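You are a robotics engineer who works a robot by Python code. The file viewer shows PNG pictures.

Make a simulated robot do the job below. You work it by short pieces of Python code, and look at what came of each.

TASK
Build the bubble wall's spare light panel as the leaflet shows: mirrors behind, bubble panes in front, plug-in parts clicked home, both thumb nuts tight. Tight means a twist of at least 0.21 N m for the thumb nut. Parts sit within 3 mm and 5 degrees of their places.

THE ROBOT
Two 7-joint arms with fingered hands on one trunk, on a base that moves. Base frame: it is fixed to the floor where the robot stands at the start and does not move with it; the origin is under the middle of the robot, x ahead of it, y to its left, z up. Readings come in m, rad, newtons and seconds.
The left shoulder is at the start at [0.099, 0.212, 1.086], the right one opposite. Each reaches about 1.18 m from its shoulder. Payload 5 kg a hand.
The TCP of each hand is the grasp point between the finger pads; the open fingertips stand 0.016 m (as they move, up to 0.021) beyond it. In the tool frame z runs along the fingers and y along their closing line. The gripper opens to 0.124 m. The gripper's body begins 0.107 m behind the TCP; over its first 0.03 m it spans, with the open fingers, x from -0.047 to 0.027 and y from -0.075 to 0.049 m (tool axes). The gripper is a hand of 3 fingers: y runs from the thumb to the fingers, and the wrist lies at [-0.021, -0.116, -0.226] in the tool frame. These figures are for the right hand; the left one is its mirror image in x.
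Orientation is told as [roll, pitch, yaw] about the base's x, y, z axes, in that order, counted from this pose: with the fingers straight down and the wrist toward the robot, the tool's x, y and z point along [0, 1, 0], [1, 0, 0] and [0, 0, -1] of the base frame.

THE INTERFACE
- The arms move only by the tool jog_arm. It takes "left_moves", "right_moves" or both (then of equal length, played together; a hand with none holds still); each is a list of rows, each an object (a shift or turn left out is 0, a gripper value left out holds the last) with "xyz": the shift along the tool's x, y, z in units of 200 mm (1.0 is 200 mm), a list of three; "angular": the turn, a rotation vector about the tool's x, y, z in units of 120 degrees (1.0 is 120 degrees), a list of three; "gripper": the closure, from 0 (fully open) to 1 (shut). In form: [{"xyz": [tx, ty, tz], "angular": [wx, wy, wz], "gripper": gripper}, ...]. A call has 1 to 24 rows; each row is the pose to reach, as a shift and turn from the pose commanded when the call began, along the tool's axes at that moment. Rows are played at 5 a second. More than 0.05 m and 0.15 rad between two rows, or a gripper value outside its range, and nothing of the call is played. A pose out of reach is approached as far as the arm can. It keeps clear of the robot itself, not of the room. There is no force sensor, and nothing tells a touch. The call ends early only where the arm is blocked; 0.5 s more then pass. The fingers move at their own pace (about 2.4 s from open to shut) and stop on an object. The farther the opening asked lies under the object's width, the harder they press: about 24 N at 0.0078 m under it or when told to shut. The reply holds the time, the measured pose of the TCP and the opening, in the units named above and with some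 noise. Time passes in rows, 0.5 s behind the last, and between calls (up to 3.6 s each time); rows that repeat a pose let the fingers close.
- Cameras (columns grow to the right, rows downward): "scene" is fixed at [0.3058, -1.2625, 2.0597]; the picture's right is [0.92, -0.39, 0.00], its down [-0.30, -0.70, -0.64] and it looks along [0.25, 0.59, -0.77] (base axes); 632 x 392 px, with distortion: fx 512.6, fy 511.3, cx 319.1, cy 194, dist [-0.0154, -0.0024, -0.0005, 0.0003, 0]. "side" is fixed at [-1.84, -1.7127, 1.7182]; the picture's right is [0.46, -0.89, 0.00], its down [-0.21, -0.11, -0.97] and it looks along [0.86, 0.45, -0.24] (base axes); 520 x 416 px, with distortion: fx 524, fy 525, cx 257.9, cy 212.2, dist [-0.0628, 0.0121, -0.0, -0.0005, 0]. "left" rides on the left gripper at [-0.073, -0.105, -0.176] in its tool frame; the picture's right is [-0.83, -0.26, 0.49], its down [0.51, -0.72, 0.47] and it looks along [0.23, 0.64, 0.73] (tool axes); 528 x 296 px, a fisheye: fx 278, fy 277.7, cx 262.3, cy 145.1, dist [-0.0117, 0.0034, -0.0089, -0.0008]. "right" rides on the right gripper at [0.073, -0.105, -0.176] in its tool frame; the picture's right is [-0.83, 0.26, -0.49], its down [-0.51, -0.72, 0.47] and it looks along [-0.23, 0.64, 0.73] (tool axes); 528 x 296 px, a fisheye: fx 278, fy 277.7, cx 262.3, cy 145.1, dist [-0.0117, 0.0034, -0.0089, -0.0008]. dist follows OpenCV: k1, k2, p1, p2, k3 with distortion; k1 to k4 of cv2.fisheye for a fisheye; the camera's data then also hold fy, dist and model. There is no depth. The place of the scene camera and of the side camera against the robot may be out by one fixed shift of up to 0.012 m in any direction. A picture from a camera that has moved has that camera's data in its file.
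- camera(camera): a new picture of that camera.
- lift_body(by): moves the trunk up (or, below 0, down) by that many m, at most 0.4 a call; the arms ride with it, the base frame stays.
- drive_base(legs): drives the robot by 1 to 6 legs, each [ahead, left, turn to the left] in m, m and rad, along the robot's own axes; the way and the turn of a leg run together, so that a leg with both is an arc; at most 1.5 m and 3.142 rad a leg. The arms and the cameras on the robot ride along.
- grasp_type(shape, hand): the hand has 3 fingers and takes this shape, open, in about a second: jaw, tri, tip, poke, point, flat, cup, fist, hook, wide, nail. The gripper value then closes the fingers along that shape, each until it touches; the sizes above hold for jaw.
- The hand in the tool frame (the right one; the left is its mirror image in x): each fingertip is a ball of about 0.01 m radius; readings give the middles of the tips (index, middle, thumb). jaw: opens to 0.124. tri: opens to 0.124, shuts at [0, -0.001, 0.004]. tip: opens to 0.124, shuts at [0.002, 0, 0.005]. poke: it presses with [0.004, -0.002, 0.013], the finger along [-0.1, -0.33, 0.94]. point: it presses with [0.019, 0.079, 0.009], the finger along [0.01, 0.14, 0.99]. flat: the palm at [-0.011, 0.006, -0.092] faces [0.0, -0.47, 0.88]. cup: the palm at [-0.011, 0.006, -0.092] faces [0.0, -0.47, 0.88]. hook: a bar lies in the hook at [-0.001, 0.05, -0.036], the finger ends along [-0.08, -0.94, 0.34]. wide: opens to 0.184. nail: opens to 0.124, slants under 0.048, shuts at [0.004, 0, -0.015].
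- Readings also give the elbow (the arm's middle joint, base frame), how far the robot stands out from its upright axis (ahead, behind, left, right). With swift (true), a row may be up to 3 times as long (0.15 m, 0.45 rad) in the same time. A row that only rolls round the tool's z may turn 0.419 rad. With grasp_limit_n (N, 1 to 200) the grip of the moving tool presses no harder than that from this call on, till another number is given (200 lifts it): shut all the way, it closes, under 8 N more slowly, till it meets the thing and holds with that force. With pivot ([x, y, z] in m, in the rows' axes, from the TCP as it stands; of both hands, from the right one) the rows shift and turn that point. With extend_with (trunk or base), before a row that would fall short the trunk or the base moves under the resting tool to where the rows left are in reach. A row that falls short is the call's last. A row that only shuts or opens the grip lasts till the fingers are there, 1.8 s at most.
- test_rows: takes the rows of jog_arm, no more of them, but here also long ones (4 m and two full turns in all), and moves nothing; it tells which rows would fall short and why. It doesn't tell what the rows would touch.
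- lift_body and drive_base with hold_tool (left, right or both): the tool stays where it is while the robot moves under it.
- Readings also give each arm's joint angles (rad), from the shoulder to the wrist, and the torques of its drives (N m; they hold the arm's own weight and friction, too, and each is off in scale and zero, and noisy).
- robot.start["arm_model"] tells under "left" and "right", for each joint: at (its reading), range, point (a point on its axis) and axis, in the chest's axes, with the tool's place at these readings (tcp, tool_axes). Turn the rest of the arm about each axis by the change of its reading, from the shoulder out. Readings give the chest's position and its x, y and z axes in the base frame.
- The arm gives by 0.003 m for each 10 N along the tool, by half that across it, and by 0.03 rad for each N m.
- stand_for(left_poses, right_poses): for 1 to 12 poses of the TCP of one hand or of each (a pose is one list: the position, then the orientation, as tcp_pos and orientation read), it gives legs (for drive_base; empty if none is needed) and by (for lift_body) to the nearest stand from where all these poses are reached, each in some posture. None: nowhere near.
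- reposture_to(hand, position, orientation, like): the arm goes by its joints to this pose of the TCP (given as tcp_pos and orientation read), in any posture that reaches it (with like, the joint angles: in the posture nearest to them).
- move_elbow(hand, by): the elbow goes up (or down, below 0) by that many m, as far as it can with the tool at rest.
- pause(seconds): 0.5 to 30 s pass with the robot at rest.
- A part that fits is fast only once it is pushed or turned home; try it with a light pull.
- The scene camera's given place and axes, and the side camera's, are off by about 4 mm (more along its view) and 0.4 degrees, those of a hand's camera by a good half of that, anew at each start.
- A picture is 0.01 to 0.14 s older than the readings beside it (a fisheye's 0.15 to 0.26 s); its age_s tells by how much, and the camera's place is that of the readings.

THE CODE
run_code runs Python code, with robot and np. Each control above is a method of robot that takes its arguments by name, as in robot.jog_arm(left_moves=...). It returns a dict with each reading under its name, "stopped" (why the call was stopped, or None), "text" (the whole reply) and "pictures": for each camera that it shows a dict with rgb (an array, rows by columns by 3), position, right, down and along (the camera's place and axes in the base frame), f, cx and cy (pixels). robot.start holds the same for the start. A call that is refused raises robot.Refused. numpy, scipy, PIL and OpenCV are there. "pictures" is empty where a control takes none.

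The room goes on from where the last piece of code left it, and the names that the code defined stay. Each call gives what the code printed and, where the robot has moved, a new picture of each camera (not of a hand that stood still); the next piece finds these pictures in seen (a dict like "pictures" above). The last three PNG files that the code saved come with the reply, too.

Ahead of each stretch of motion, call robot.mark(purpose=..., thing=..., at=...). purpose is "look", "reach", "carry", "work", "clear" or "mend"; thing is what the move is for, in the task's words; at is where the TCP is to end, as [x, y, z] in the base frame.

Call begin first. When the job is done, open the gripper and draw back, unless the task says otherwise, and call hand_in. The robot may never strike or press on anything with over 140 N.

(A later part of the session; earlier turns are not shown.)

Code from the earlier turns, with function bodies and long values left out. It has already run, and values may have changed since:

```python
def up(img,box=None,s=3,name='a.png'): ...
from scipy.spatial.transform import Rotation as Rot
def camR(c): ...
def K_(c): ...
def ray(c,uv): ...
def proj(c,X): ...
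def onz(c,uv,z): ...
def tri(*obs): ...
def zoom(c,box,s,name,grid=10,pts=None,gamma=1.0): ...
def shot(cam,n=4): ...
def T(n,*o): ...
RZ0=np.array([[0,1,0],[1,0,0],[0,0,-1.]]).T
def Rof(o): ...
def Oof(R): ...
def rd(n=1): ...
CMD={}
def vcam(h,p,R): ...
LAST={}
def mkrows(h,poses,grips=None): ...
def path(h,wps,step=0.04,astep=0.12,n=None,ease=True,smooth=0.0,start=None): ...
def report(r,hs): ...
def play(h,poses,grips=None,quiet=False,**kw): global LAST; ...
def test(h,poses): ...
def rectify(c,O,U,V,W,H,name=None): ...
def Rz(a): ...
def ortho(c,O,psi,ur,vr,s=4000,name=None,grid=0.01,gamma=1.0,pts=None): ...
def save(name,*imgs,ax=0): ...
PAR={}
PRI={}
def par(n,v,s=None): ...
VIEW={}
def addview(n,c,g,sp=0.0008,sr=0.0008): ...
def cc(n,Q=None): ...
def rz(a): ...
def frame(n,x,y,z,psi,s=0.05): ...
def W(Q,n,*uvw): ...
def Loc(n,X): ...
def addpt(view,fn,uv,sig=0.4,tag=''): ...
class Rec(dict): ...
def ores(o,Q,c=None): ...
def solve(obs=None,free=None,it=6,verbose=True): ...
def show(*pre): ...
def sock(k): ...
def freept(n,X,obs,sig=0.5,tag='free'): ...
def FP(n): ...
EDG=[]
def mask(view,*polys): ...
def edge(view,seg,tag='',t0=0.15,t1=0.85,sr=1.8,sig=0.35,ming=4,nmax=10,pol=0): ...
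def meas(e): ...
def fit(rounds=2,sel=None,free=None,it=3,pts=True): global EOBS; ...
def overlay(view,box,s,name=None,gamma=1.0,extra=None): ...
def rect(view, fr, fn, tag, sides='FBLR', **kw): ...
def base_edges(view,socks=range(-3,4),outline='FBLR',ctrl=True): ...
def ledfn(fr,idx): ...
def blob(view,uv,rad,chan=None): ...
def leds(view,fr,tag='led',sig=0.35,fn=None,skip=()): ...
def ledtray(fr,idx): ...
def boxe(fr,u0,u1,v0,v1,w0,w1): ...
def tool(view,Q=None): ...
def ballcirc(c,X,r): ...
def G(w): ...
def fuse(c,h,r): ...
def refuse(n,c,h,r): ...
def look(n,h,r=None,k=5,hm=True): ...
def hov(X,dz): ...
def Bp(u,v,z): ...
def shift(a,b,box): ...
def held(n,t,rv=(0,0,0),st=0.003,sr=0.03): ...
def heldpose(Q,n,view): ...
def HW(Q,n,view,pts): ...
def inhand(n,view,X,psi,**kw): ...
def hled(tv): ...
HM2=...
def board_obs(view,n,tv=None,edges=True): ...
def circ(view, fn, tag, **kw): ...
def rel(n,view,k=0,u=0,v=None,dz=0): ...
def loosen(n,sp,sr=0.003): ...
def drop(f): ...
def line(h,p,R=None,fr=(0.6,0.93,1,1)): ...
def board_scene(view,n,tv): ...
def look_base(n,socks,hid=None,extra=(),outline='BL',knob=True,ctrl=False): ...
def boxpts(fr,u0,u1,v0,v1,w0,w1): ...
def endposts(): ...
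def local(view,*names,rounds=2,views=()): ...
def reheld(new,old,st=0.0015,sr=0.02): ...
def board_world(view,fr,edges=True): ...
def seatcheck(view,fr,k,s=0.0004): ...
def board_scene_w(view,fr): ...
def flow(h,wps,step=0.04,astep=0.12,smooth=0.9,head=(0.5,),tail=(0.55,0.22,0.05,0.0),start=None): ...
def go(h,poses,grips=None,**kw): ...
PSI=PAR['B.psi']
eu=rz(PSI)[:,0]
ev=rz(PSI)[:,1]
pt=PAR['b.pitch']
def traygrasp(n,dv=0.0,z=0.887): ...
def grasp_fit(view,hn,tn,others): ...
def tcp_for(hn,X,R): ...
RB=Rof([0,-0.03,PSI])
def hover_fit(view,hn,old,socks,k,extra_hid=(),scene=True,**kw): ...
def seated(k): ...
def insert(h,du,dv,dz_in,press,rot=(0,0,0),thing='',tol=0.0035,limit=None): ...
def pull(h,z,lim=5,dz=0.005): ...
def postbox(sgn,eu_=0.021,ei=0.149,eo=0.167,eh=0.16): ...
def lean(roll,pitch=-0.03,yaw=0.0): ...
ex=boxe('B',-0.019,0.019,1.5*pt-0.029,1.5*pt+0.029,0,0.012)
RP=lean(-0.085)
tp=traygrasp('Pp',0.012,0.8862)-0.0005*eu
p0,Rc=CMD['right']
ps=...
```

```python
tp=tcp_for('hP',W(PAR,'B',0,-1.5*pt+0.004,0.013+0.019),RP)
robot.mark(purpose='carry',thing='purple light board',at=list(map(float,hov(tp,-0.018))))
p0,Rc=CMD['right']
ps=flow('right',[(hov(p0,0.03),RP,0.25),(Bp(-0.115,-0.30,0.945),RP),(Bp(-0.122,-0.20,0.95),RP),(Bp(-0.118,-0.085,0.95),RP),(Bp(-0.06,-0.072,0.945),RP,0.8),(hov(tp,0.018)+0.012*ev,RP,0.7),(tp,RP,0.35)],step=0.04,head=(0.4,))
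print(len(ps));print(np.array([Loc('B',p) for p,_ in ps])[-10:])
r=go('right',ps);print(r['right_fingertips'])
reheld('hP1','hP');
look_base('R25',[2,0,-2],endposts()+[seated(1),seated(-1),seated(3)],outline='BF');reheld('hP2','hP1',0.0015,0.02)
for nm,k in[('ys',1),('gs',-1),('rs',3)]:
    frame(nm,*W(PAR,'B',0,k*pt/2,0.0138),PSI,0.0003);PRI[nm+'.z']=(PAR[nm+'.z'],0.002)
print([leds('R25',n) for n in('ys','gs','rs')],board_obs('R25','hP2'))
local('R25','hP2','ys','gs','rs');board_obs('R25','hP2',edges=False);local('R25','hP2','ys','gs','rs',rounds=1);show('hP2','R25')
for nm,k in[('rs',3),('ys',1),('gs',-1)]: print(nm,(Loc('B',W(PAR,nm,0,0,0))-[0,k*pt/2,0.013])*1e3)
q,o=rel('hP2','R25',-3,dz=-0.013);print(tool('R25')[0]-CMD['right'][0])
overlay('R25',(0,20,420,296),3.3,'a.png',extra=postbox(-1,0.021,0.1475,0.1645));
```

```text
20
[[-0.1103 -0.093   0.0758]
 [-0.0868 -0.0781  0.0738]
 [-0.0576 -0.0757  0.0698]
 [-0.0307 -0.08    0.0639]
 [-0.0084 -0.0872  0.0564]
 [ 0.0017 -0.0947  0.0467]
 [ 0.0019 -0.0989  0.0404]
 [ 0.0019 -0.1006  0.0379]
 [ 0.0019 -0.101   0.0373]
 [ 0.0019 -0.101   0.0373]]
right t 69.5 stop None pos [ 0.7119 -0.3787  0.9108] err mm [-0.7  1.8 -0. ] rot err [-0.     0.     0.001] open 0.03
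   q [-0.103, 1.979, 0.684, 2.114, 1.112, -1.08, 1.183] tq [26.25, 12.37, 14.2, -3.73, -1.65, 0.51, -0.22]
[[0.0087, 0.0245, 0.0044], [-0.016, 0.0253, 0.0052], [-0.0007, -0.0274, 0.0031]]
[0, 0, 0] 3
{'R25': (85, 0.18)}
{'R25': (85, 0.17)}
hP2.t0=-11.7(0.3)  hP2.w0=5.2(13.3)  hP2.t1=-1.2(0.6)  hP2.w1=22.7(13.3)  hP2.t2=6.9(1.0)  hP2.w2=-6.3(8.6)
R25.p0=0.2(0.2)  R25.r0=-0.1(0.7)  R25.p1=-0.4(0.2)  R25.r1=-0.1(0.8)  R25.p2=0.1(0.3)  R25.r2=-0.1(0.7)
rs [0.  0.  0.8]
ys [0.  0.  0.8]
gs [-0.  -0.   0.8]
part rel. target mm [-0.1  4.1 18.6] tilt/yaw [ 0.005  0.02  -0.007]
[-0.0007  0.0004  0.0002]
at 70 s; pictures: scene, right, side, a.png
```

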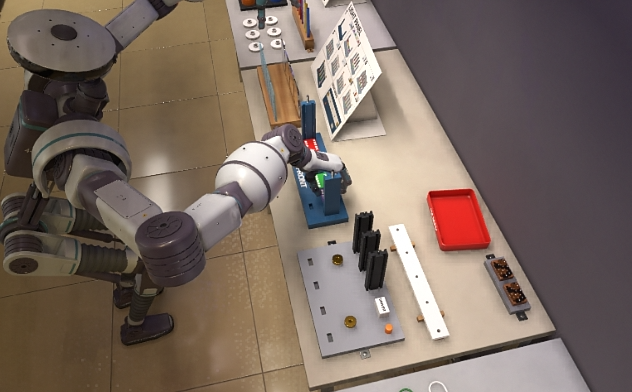

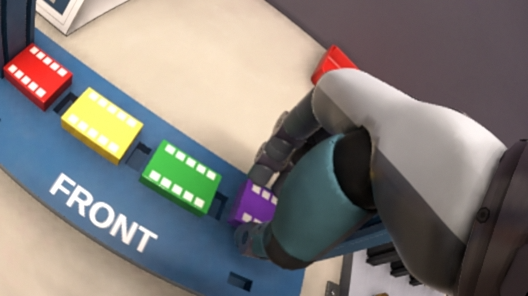

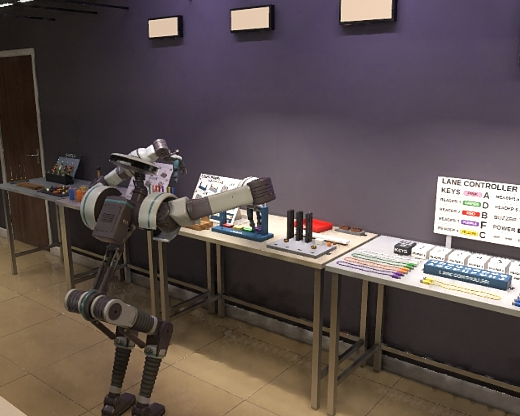

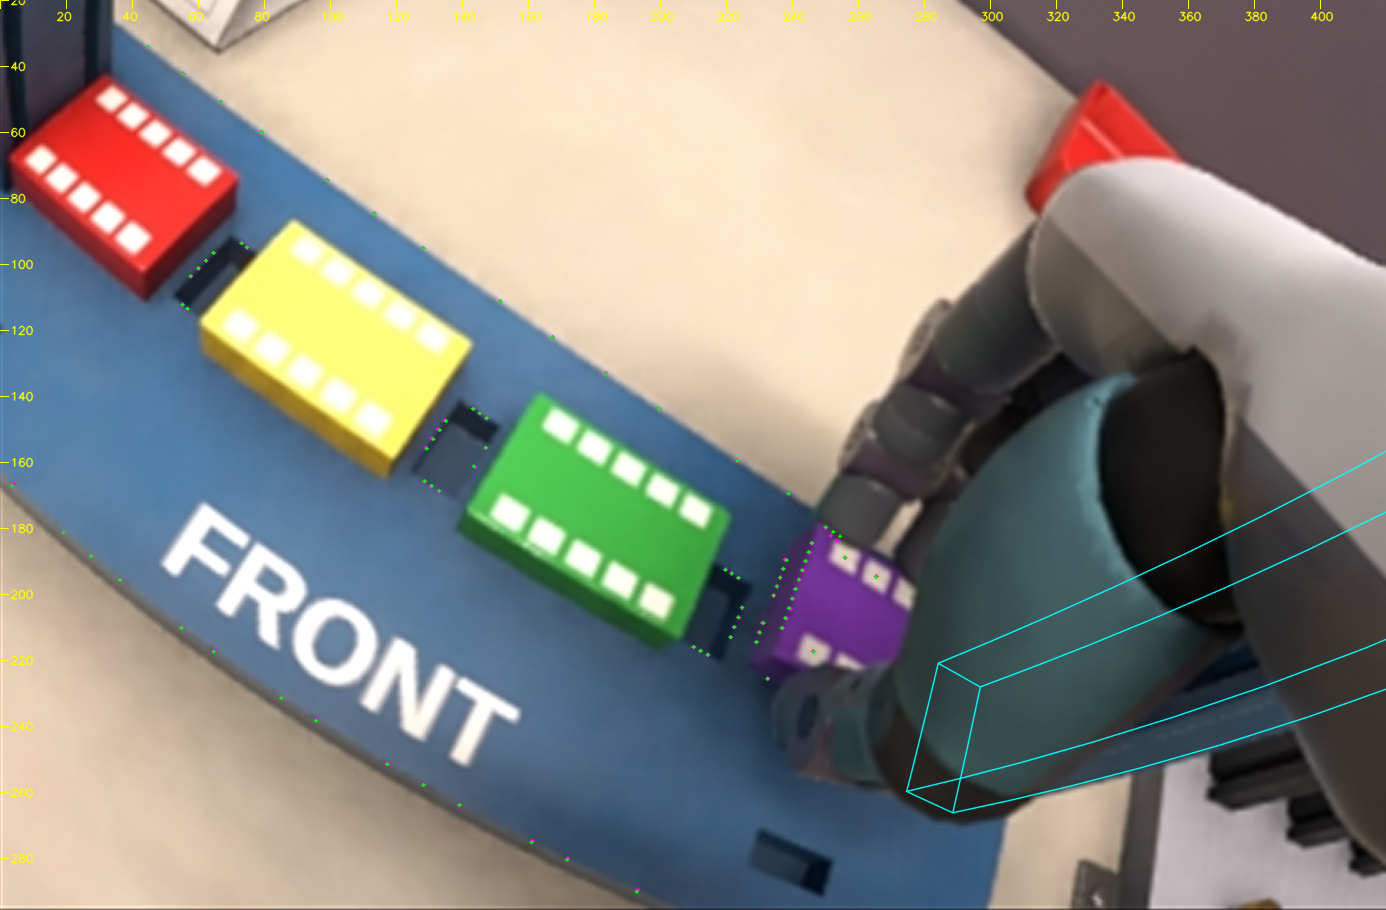

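```python
def seated_leds(view,names):
    m=VIEW[view]['mask'].copy();VIEW[view]['mask'][:]=0;mask(view,HM2)
    n=[leds(view,k) for k in names];VIEW[view]['mask']=m;return n
print(seated_leds('R25',('ys','gs','rs')));local('R25','hP2','ys','gs','rs',rounds=1)
for nm,k in[('rs',3),('ys',1),('gs',-1)]: print(nm,(Loc('B',W(PAR,nm,0,0,0))-[0,k*pt/2,0.013])*1e3)
q,o=rel('hP2','R25',-3,dz=-0.013)
ok=insert('right',-q[0],-q[1]+0.0001,0.0145,0.018,(0,-0.008,0.005),'purple light board')
look_base('R26',[2,0,-2],endposts()+[seated(1),seated(-1),seated(3)],outline='BF',ctrl=True);seated_leds('R26',('ys','gs','rs'));local('R26');print(tool('R26')[0],LAST['right_fingertips'])
seatcheck('R26','p26',-3,0.0004)
ex=boxe('B',-0.019,0.019,-1.5*pt-0.029,-1.5*pt+0.029,0,0.012)
save('a.png',overlay('R26',(180,140,300,260),6,extra=ex))
```

```text
[10, 10, 10]
{'R25': (145, 0.11)}
rs [ 0.1961 -0.0737  0.8507]
ys [ 0.1025 -0.0162  1.0848]
gs [0.0857 0.0299 1.1287]
part rel. target mm [-0.2  4.1 18.7] tilt/yaw [ 0.005  0.019 -0.007]
right t 70.7 stop None pos [ 0.7106 -0.384   0.8979] err mm [-1.5  0.5  1.6] rot err [ 0.     0.001 -0.005] open 0.03
   q [-0.117, 1.97, 0.67, 2.117, 1.075, -1.066, 1.197] tq [27.57, 13.75, 15.64, -6.06, -2.12, 0.76, -0.14]
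right t 72.0 stop None pos [ 0.7112 -0.3828  0.8908] err mm [-0.9  1.7 12.5] rot err [ 0.    -0.004 -0.005] open 0.0316
   q [-0.131, 1.977, 0.667, 2.112, 1.059, -1.054, 1.213] tq [13.21, 12.95, 5.21, -1.25, 0.53, 0.96, -0.02]
{'R26': (132, 0.12)}
[ 0.7119 -0.3839  0.8916] [[0.0087, 0.0245, 0.0044], [-0.0154, 0.0244, 0.0035], [-0.0002, -0.0282, 0.0027]]
{'R26': (153, 0.13)}
{'R26': (153, 0.13)}
p26 3 rel seat mm [ 0.3 -0.2  0.6] yaw -0.004
at 72 s; pictures: scene, right, side, a.png
```

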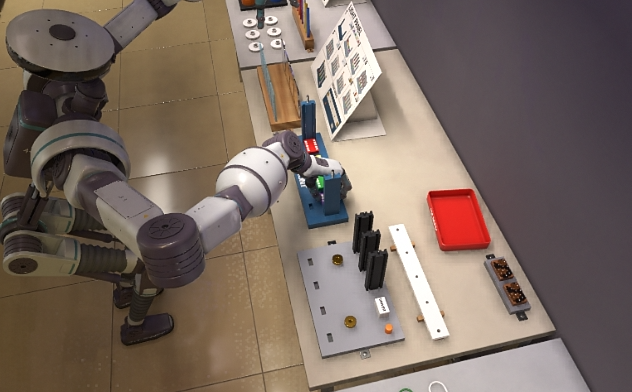

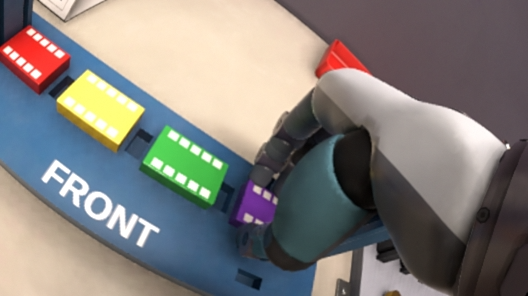

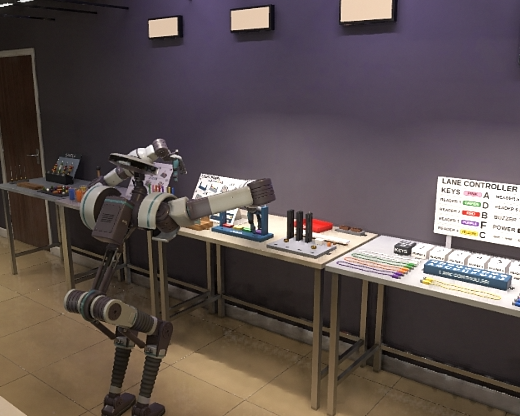

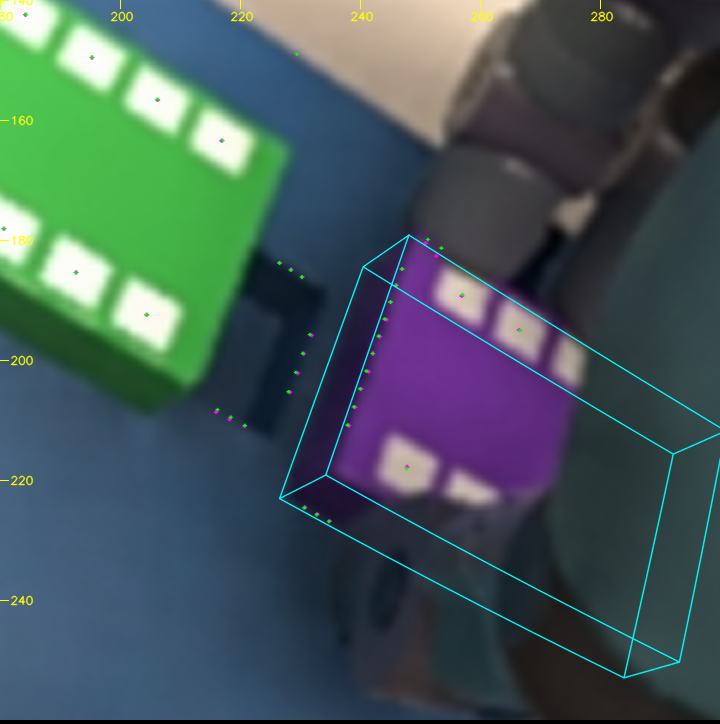

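```python
r=pull('right',0.8915,4,0.005)
look_base('R27',[2,0,-2],endposts()+[seated(1),seated(-1),seated(3)],outline='BF',ctrl=True);seated_leds('R27',('ys','gs','rs'));local('R27');print(tool('R27')[0],LAST['right_fingertips'])
seatcheck('R27','p27',-3,0.0004)
save('a.png',overlay('R27',(180,140,300,260),6,extra=ex))
def tpost(u,v): return boxe('B',u-.021,u+.021,v-.0085,v+.0085,-0.006,0.154)
print(Loc('B',FP('pin1')))
ex2=sum([tpost(0.046,-0.297-0.0595*i) for i in range(3)],[])
save('b.png',overlay('R0',(155,30,290,165),5,extra=ex2,gamma=0.5),overlay('S2',(340,200,400,300),7,extra=ex2,gamma=0.5),ax=1)
save('c.png',overlay('R4',(245,5,450,145),3.5,extra=ex2,gamma=0.5),overlay('R24',(210,0,450,125),3.2,extra=ex2,gamma=0.5),overlay('R20',(135,0,350,110),3.5,extra=ex2,gamma=0.5))
```

```text
right t 73.4 stop None pos [ 0.7103 -0.385   0.8948] err mm [-1.8 -0.5 -1.7] rot err [ 0.    -0.003 -0.005] open 0.0295
   q [-0.12, 1.965, 0.679, 2.119, 1.072, -1.07, 1.197] tq [29.33, 12.99, 15.89, -5.0, -2.32, 0.65, -0.13]
{'R27': (130, 0.11)}
[ 0.712  -0.385   0.8948] [[0.0075, 0.0254, 0.0057], [-0.0152, 0.0249, 0.0055], [0.0007, -0.0288, 0.0046]]
{'R27': (155, 0.13)}
{'R27': (155, 0.13)}
p27 4 rel seat mm [ 0.3 -0.3  0.7] yaw -0.002
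[ 0.0477 -0.2966  0.1603]
at 73 s; pictures: scene, right, side, a.png, b.png, c.png
```

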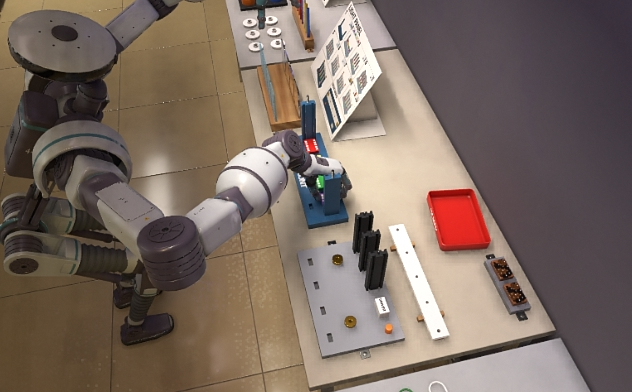

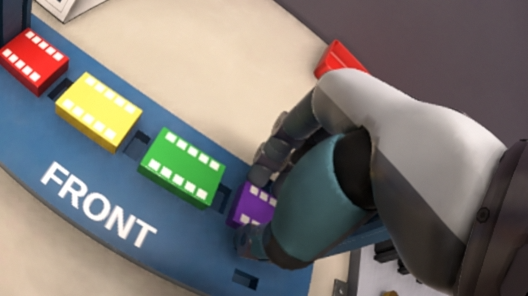

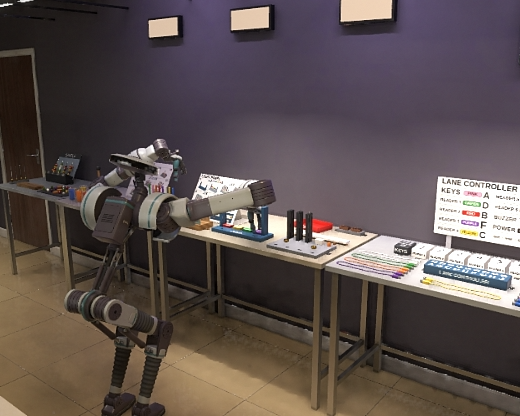

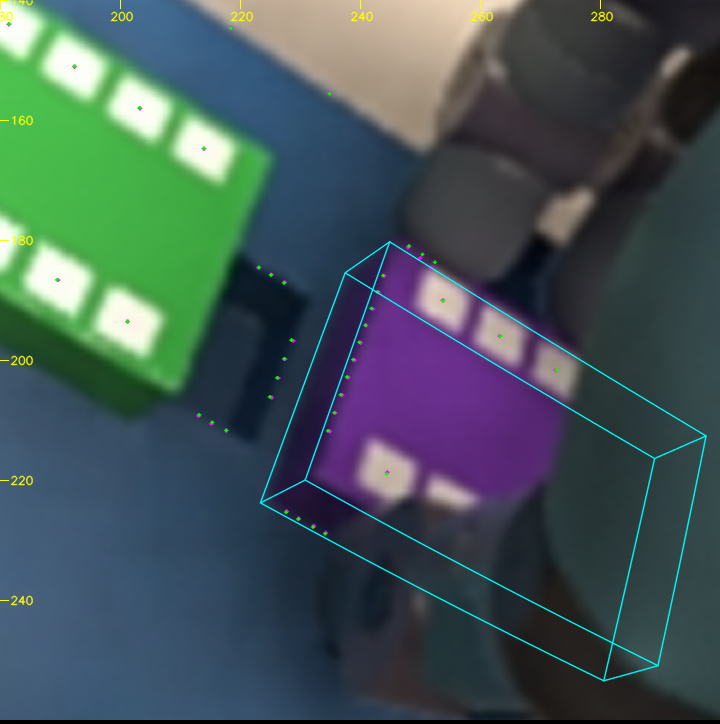

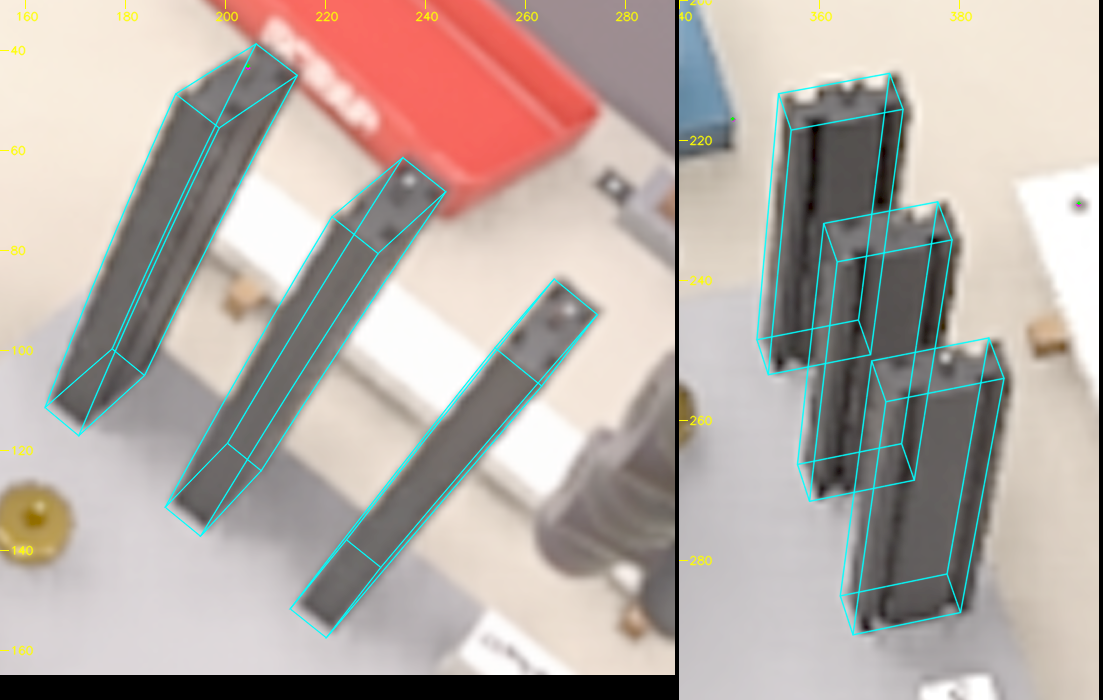

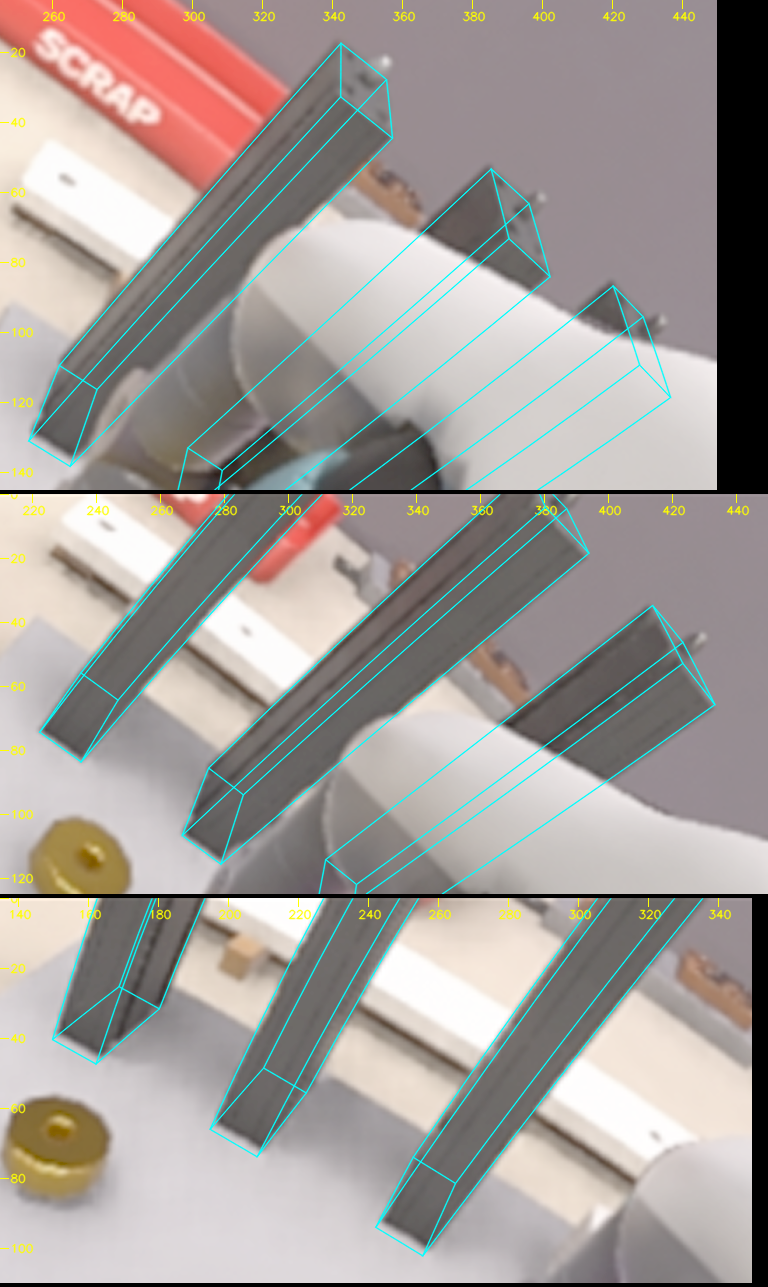

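```python
def box_edges(view,posefn,dims,tag,which='V',inner=False,**kw):
    """posefn(Q)->(p,R); dims(Q)->(u0,u1,v0,v1,w0,w1). Adds silhouette edges. which: V vertical, T top, B bottom"""
    p,R=posefn(PAR);d=np.reshape(dims(PAR),(3,2));cpos=R.T@(cc(view)['position']-p)
    vis=lambda a,s:(cpos[a]>d[a,1]) if s else (cpos[a]<d[a,0])
    n=0
    for ax in range(3):
        a,b=[k for k in range(3) if k!=ax]
        for sa in(0,1):
            for sb in(0,1):
                kind='V' if ax==2 else ('T' if sb else 'B')
                if kind not in which: continue
                va,vb=vis(a,sa),vis(b,sb)
                if not(va!=vb or (inner and va and vb)): continue
                def seg(Q,ax=ax,a=a,b=b,sa=sa,sb=sb):
                    p,R=posefn(Q);d=np.reshape(dims(Q),(3,2));E=np.zeros((2,3));E[:,ax]=d[ax];E[:,a]=d[a,sa];E[:,b]=d[b,sb];return p+E@R.T
                k2=dict(t0=0.04,t1=0.96,nmax=14) if ax==2 else dict(t0=0.2,t1=0.8,nmax=5);k2.update(kw)
                edge(view,seg,tag,**k2);n+=1
    return n
def wpose(fr): return lambda Q:(W(Q,fr,0,0,0),rz(Q[fr+'.psi']))
par('po.u',0.021,0.0005);par('po.v',0.0085,0.0005);par('po.h',0.160,0.002)
pdims=lambda Q:(-Q['po.u'],Q['po.u'],-Q['po.v'],Q['po.v'],-Q['po.h'],0)
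for i in range(3): frame(f'P{i}',*W(PAR,'B',0.047,-0.297-0.0595*i,0.1545),PSI,0.003);PRI[f'P{i}.psi']=(PSI,0.01)
HM3=[(246,160),(262,125),(285,100),(306,85),(315,63),(350,61),(440,100),(500,130),(528,128),(528,296),(232,296)]
for v,ps_ in dict(R0=[0,1,2],R4=[0],R24=[0,1,2],R20=[0,1,2],R15=[0,1,2],R16=[0,1,2],R1=[0]).items():
    if v!='R16':
        m=VIEW[v]['mask']
        for i in ps_: box_edges(v,wpose(f'P{i}'),pdims,'tpost','VB' if v!='R0' else 'VBT',sr=2)
for v in['R24','R20','R15','R4']: mask(v,[(262,125),(285,100),(306,85),(315,63),(350,61),(440,100),(500,130),(400,200)])
fit(3,sel=lambda e:e['tag']=='tpost',free=lambda k:k[:2] in('P0','P1','P2','po'))
show('po');
for i in range(3): print(Loc('B',W(PAR,f'P{i}',0,0,0)),PAR[f'P{i}.psi']-PSI)
save('a.png',overlay('R24',(210,0,450,125),5,gamma=0.6),overlay('R0',(155,30,290,165),5,gamma=0.6))
RQ=rz(PSI+np.pi/2)@Rot.from_euler('y',-0.045).as_matrix()@RZ0
print(rz(PSI).T@RQ)
g0=W(PAR,'P0',0,0,-0.015)-0.0037*eu
r=robot.test_rows(right_moves=mkrows('right',[(Bp(-0.02,-0.085,0.96),RP),(Bp(-0.02,-0.085,1.09),RB),(hov(g0,0.07),RQ),(g0,RQ),(hov(g0,0.04),RQ),(Bp(0.065,-0.1,1.06),RQ),(Bp(0,0.078,1.05),RQ),(Bp(0,0.078,1.01),RQ)]));print(r['text'])
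```

```text
{'R0': (124, 0.17), 'R4': (29, 0.22), 'R24': (101, 0.41), 'R20': (107, 0.25), 'R15': (75, 0.21), 'R1': (36, 0.18)}
po.u=21.5(0.2)  po.v=8.8(0.0)  po.h=158.6(0.3)
[ 0.0487 -0.2968  0.1539] 0.004673597021977338
[ 0.0482 -0.3568  0.1544] 0.00333873721584077
[ 0.0477 -0.4168  0.155 ] 0.0008036724229724679
[[-1.    -0.    -0.   ]
 [ 0.     0.999  0.045]
 [ 0.     0.045 -0.999]]
every row is in reach
right fingertips at the last pose, as now bent (base frame): [[0.739, -0.178, 1.005], [0.762, -0.182, 1.006], [0.737, -0.232, 1.005]]
at 73 s; pictures: scene, side, a.png
```

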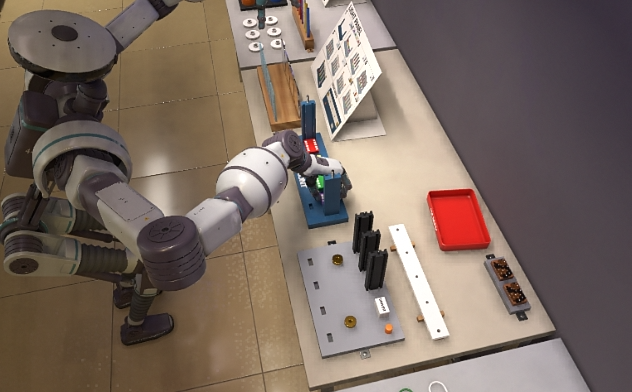

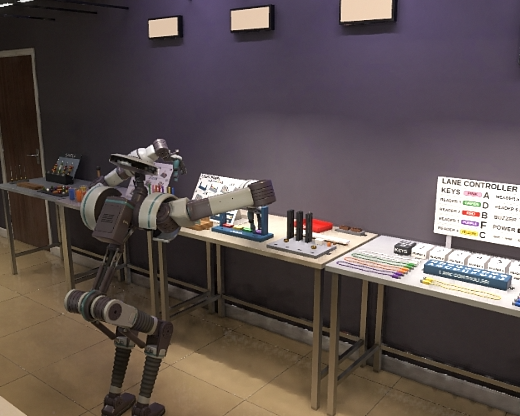

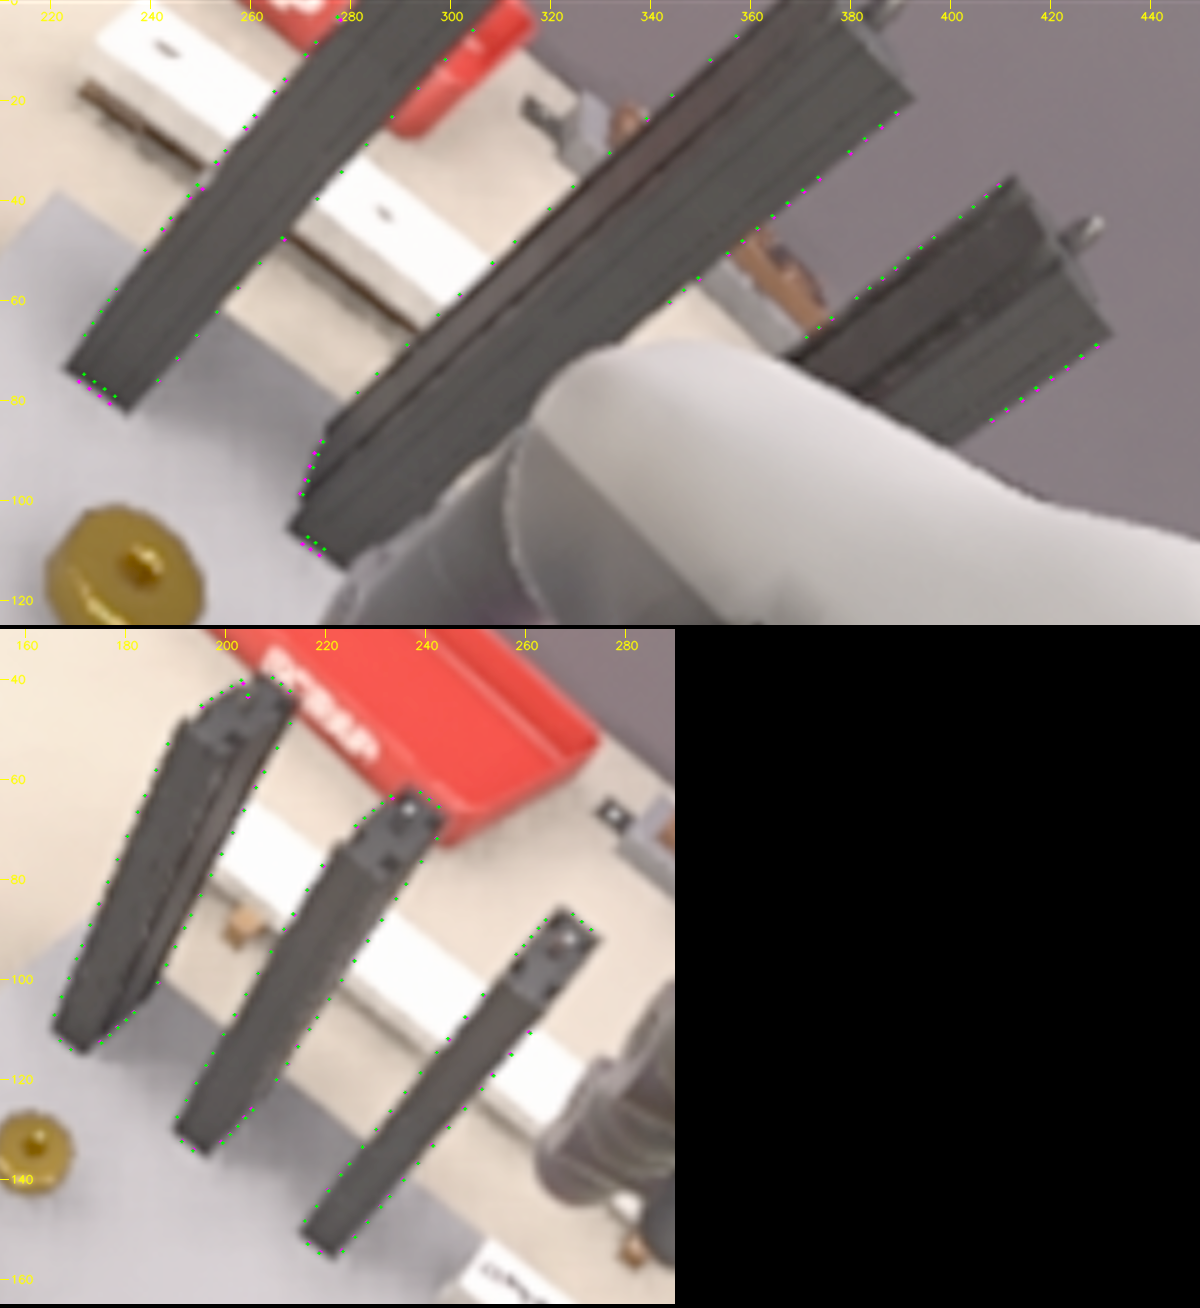

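```python
def Rq(yaw,pitch=-0.045,roll=0.0): return rz(PSI+yaw)@Rot.from_euler('xy',[roll,pitch]).as_matrix()@RZ0
p0,Rc=CMD['right'];g0=W(PAR,'P0',0,0,-0.016)-0.0037*eu+0.0008*ev
ps=[(p0,Rc)]+flow('right',[(hov(p0,0.025)+0.004*ev,Rc,0.5),(Bp(0,-0.075,1.0),Rq(0.1)),(Bp(0.005,-0.095,1.09),Rq(0.5)),(Bp(0.03,-0.2,1.10),Rq(1.1)),(hov(g0,0.062),RQ),(hov(g0,0.035),RQ,0.7),(g0,RQ,0.35)],step=0.04,astep=0.14,tail=(0.5,0.15,0,0))
print(len(ps))
robot.mark(purpose='reach',thing='post',at=list(map(float,g0)))
r=go('right',ps,[G(0.044)]*4+[G(0.031)]*(len(ps)-4),grasp_limit_n=200)
look('R28','right',hm=False);S28=shot('scene',6);addview('S28',S28,'scene')
ex=sum([boxe(f'P{i}',-.021,.021,-.0085,.0085,-.16,0) for i in range(3)],[])
save('a.png',overlay('R28',(140,100,400,296),4,extra=ex,gamma=0.6),overlay('S28',(335,170,410,300),6,extra=ex,gamma=0.6),ax=1)
```

```text
23
right t 79.2 stop None pos [ 0.7202 -0.5808  1.0114] err mm [-0.3 -0.7  0. ] rot err [ 0.    -0.003 -0.002] open 0.033
   q [-0.33, 1.96, 0.984, 1.173, 2.463, -1.553, -1.438] tq [30.13, 14.25, 14.63, -1.66, 1.62, 0.2, -0.21]
at 79 s; pictures: scene, right, side, a.png
```

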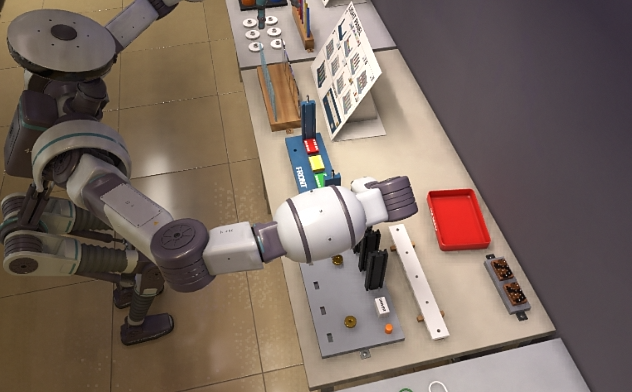

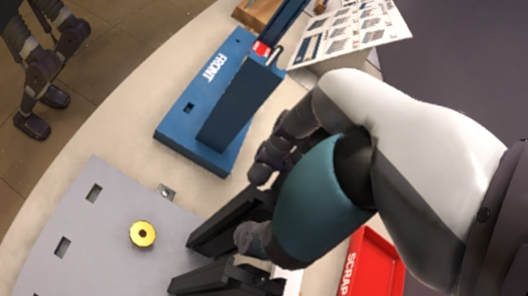

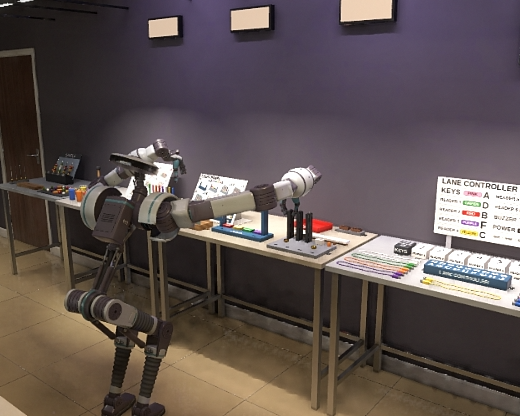

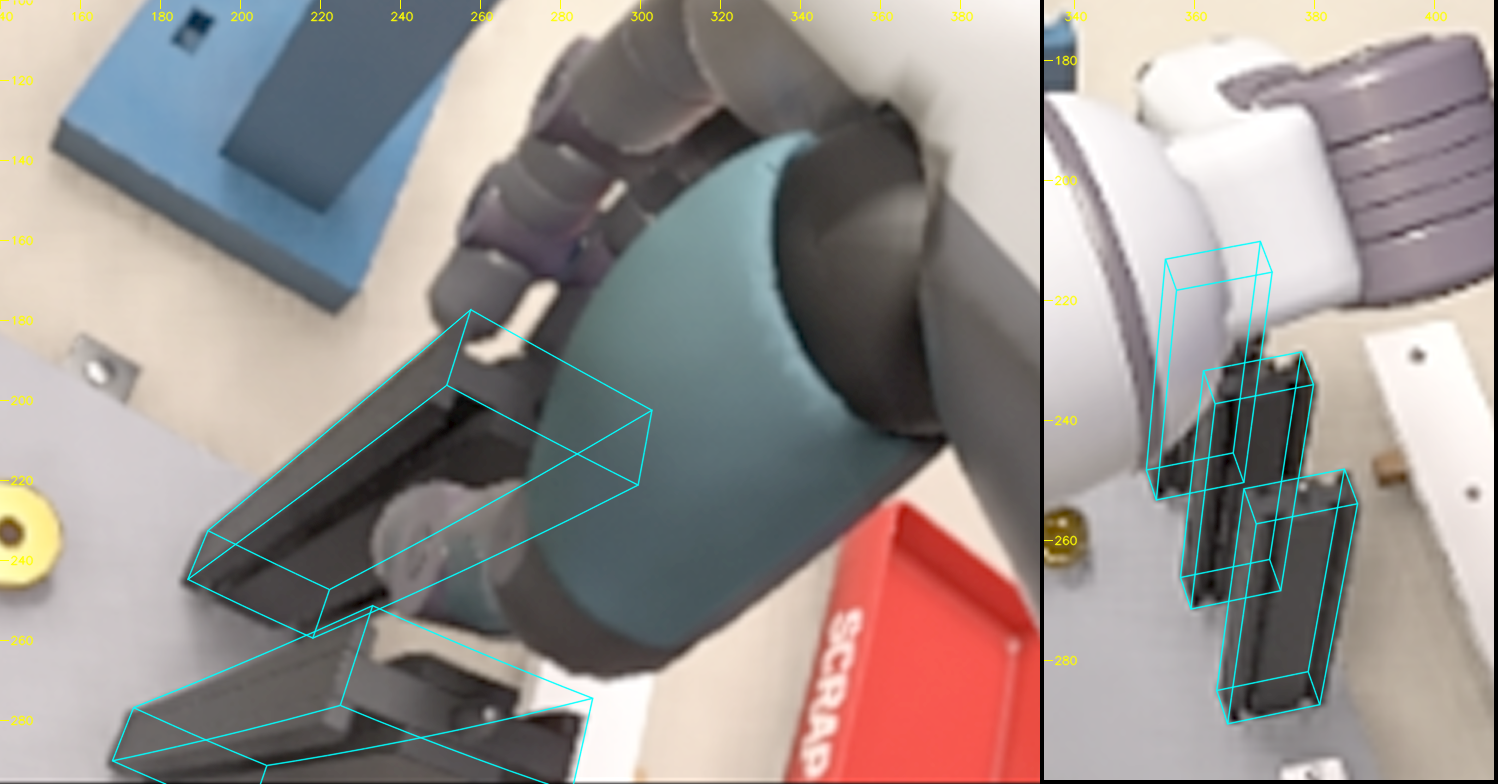

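```python
HM4=[(244,172),(250,160),(262,125),(285,100),(306,85),(315,63),(350,61),(440,100),(500,130),(528,128),(528,296),(425,296),(375,215),(320,272),(295,272),(232,258),(229,232),(243,218),(272,218),(275,192),(255,187)]
mask('R28',HM4)
def Bpose(Q): return W(Q,'B',0,0,0),rz(Q['B.psi'])
def endpost_edges(view,sgn,which='VB',**kw):
    return box_edges(view,Bpose,lambda Q:(-Q['b.eu'],Q['b.eu'])+((Q['b.ei'],Q['b.eo']) if sgn>0 else (-Q['b.eo'],-Q['b.ei']))+(0,Q['b.eh']),'endpost',which,**kw)
base_edges('R28',[],'FR',True)
rect('R28','B',lambda Q:(Q['b.f'],Q['b.b'],-Q['b.l'],Q['b.l'],-Q['b.t']),'outline','R',t0=0.03,t1=0.97,sig=0.5,sr=2.5)
EDG[:]=[e for e in EDG if not(e['view']=='R28' and e['tag']=='outline' and False)]
endpost_edges('R28',-1,'VB');endpost_edges('R1',-1,'V');endpost_edges('R2',-1,'V');endpost_edges('R0',-1,'VT');endpost_edges('R21',1,'V');endpost_edges('R13',1,'V');endpost_edges('S2',-1,'VT',sig=0.5,sr=1.2);endpost_edges('S2',1,'V',sig=0.5,sr=1.2)
for v in['R0','R1','R2','R21','R13','S2']:
    VIEW[v]['mask0']=VIEW[v]['mask'].copy()
_meas=meas
def meas(e):
    V=VIEW[e['view']]
    if e['tag'] in('endpost',) and 'mask' in V:
        m=V['mask'];V['mask']=np.zeros_like(m)
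        if V['g'] in('right','left'): mask(e['view'],HM3 if V['g']=='right' else [(524.6-x,y) for x,y in HM3])
        o=_meas(e);V['mask']=m;return o
    return _meas(e)
box_edges('R28',wpose('P0'),pdims,'tpost','B');box_edges('R28',wpose('P1'),pdims,'tpost','VB',t1=0.8)
edge('R28',lambda Q:W(Q,'P0',[(-Q['po.u'],Q['po.v'],-Q['po.h']),(-Q['po.u'],Q['po.v'],0)]),'tpost',t0=0.04,t1=0.85)
rect('R28','T',lambda Q:(-Q['t.u'],Q['t.u'],-Q['t.v'],Q['t.v'],0),'tray','FL',sr=2,t0=0.03,t1=0.6,sig=0.6)
drop(lambda o:o['view'] in('R18','R19','R22','R23','R26','R27','R16') or (o['view']=='R25' and o['tag']=='held'))
loosen('R24',0.0008,0.001)
import time;t=time.time();fit(2);print(time.time()-t)
show('scene','right','B.','b.','po','R28','tb','T.')
for i in range(3): print(Loc('B',W(PAR,f'P{i}',0,0,0)),PAR[f'P{i}.psi']-PSI)
p,R=tool('R28');print('post in tool',R.T@(W(PAR,'P0',0,0,0)-p))
overlay('R28',(40,0,340,296),4.2,'a.png',gamma=0.6);
```

```text
{'S2': (217, 0.15), 'R0': (371, 0.16), 'L0': (92, 0.22), 'R1': (271, 0.13), 'D0': (4, 0.18), 'L1': (4, 0.05), 'R2': (188, 0.1), 'R3': (109, 0.14), 'R4': (194, 0.16), 'R5': (139, 0.17), 'R6': (127, 0.15), 'R13': (147, 0.15), 'R15': (168, 0.1), 'R17': (110, 0.16), 'R20': (179, 0.1), 'R21': (106, 0.18), 'S21': (20, 0.12), 'R24': (143, 0.14), 'R25': (121, 0.07), 'S6': (6, 0.17), 'S13': (3, 0.31), 'R28': (136, 0.21)}
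15.992641925811768
scene.p0=-1.4(3.6)  scene.r0=-2.6(2.3)  scene.p1=3.6(3.5)  scene.r1=4.2(2.4)  scene.p2=-4.9(2.4)  scene.r2=1.6(2.0)
right.p0=1.4(0.4)  right.r0=2.1(1.1)  right.p1=-1.0(0.4)  right.r1=-1.2(0.9)  right.p2=0.7(0.5)  right.r2=3.0(0.7)
B.x=728.4(0.3)  B.y=-281.0(0.2)  B.z=873.2(0.5)  B.psi=-179.2(0.8)
b.pitch=78.0(0.1)  b.cu=-53.0(0.1)  b.cv=-120.0(0.2)  b.kv=120.0(0.2)  b.su=5.1(0.0)  b.sv=11.1(0.1)  b.pu=12.2(0.0)  b.pv=6.1(0.0)  b.f=-75.2(0.1)  b.b=44.8(0.1)  b.l=185.0(0.2)  b.eu=21.6(0.2)  b.ei=147.0(0.2)  b.eo=164.7(0.2)  b.eh=159.3(0.6)  b.t=21.4(0.4)  b.kr=5.3(0.1)
po.u=21.7(0.2)  po.v=8.8(0.0)  po.h=159.1(0.4)
R28.p0=0.8(0.4)  R28.r0=0.6(0.7)  R28.p1=1.6(0.4)  R28.r1=-0.7(0.7)  R28.p2=0.5(0.5)  R28.r2=-0.3(0.7)
tb.z=881.5(0.6)  tb.psi=-180.0(0.0)
T.x=632.9(9.7)  T.y=-687.9(1.8)  T.z=866.6(0.7)  T.psi=-178.6(2.0)
[ 0.0495 -0.297   0.1537] 0.0025434433675274593
[ 0.0495 -0.3571  0.1539] 0.001984132008649553
[ 0.0494 -0.4172  0.1541] -0.00025823446499309566
post in tool [-0.0033 -0.0027 -0.0156]
at 79 s; pictures: a.png
```

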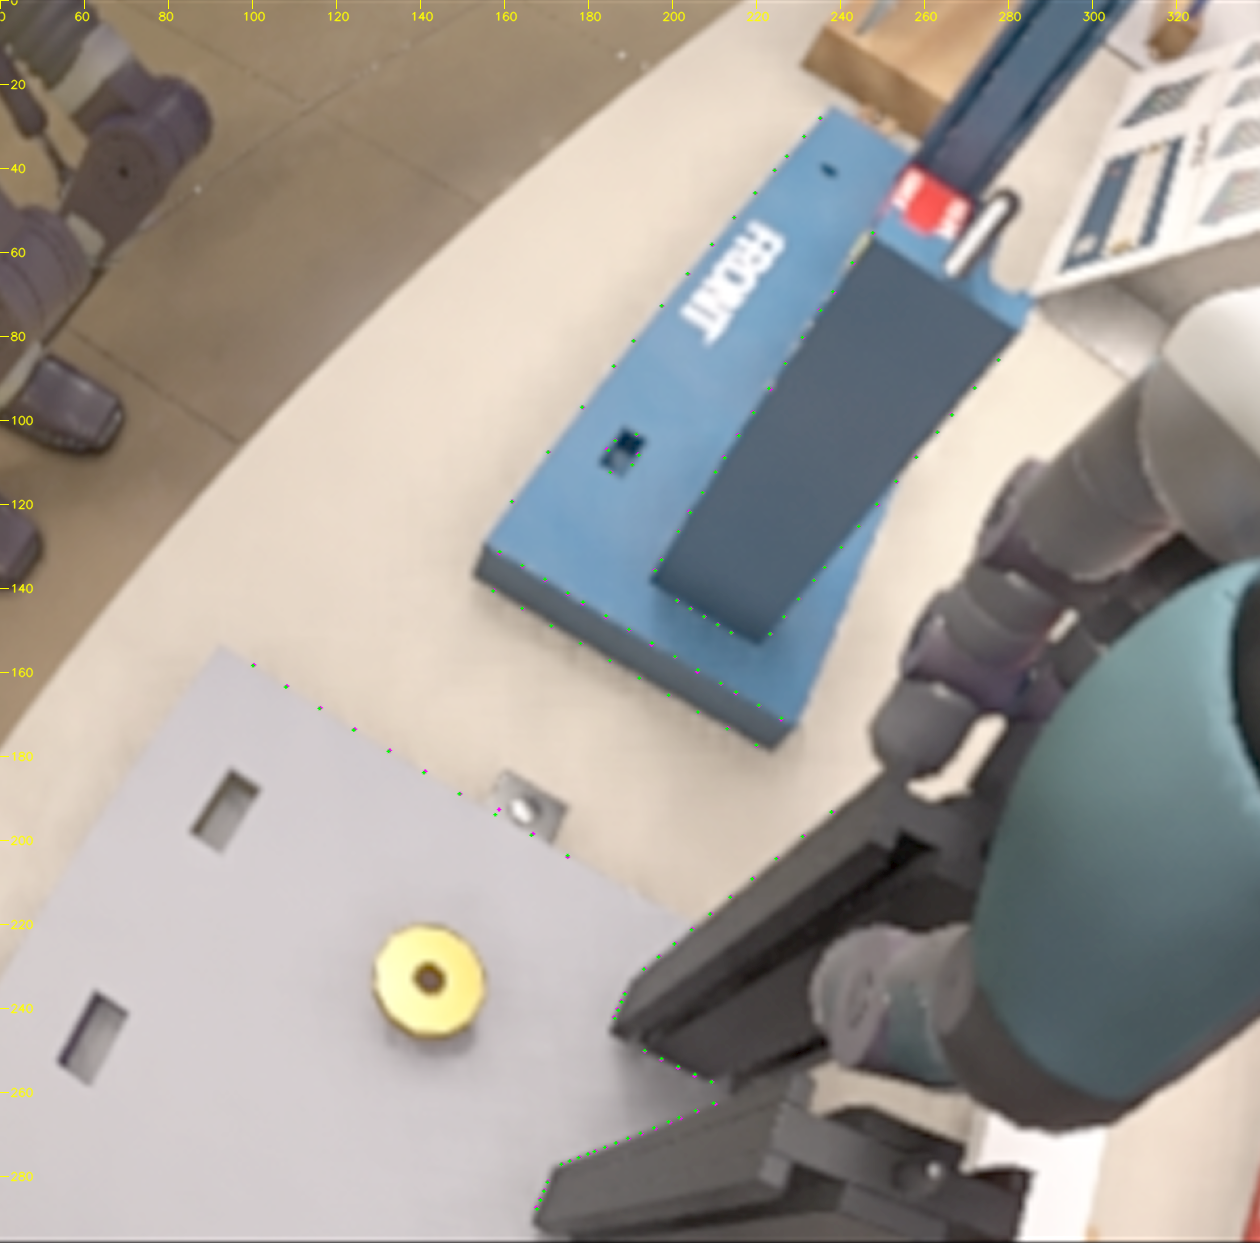

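```python
PSI=PAR['B.psi'];eu=rz(PSI)[:,0];ev=rz(PSI)[:,1];pt=PAR['b.pitch']
p0,Rc=CMD['right'];pc=p0-0.0014*ev
r=play('right',[(pc,Rc),(pc,Rc),(pc,Rc)],[G(0.026),1,1])
print(r['right_fingertips'])
def hpose(n,tv): return lambda Q:heldpose(Q,n,tv)
def post_obs(view,hn,tv=None,sr=2.0):
    tv=tv or view;f=lambda pts:(lambda Q:HW(Q,hn,tv,[(a*Q['po.u'],b*Q['po.v'],-c*Q['po.h']) for a,b,c in pts]))
    edge(view,f([(-1,1,1),(-1,1,0)]),'hpost',t0=0.03,t1=0.85,sr=sr,nmax=14)
    edge(view,f([(-1,1,1),(-1,-1,1)]),'hpost',t0=0.2,t1=0.8,sr=sr,nmax=4)
    edge(view,f([(-1,-1,1),(1,-1,1)]),'hpost',t0=0.05,t1=0.9,sr=sr,nmax=8)
    edge(view,f([(1,-1,1),(1,-1,0)]),'hpost',t0=0.03,t1=0.3,sr=sr,nmax=6)
    edge(view,f([(-1,-1,1),(-1,-1,0)]),'hpost',t0=0.1,t1=0.95,sr=1.5,nmax=10,ming=2,sig=0.5)
look('R29','right',hm=False);mask('R29',HM4)
base_edges('R29',[],'FR',True);endpost_edges('R29',-1,'VB');box_edges('R29',wpose('P1'),pdims,'tpost','VB',t1=0.8)
local('R29')
inhand('h0','R29',W(PAR,'P0',0,0,0),PSI,st=0.0015,sr=0.015);PRI['h0.t2']=(PAR['h0.t2'],0.0005)
post_obs('R29','h0');local('R29','h0');show('h0','R29')
print(Loc('B',HW(PAR,'h0','R29',[(0,0,0),(0,0,-0.16)])))
overlay('R29',(160,150,310,296),7,'a.png',gamma=0.6);
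```

```text
right t 81.2 stop None pos [ 0.72   -0.5815  1.0119] err mm [-0.2 -0.1  0.5] rot err [ 0.    -0.003 -0.002] open 0.0132
   q [-0.33, 1.96, 0.984, 1.171, 2.463, -1.555, -1.44] tq [31.38, 13.58, 14.92, -2.46, 1.76, 0.2, -0.23]
[[0.0068, 0.0148, 0.0045], [-0.0153, 0.016, 0.0047], [0.0016, -0.0184, 0.0028]]
{'R29': (87, 0.24)}
{'R29': (123, 0.24)}
h0.t0=-2.7(0.6)  h0.w0=-3.8(7.6)  h0.t1=-0.5(1.1)  h0.w1=-1.6(4.3)  h0.t2=-15.1(0.5)  h0.w2=-22.6(11.4)
R29.p0=1.2(0.3)  R29.r0=0.3(0.7)  R29.p1=1.1(0.3)  R29.r1=-0.8(0.7)  R29.p2=-0.1(0.4)  R29.r2=-0.6(0.6)
[[ 0.0488 -0.2969  0.1537]
 [ 0.0491 -0.2975 -0.0063]]
at 81 s; pictures: scene, right, side, a.png
```

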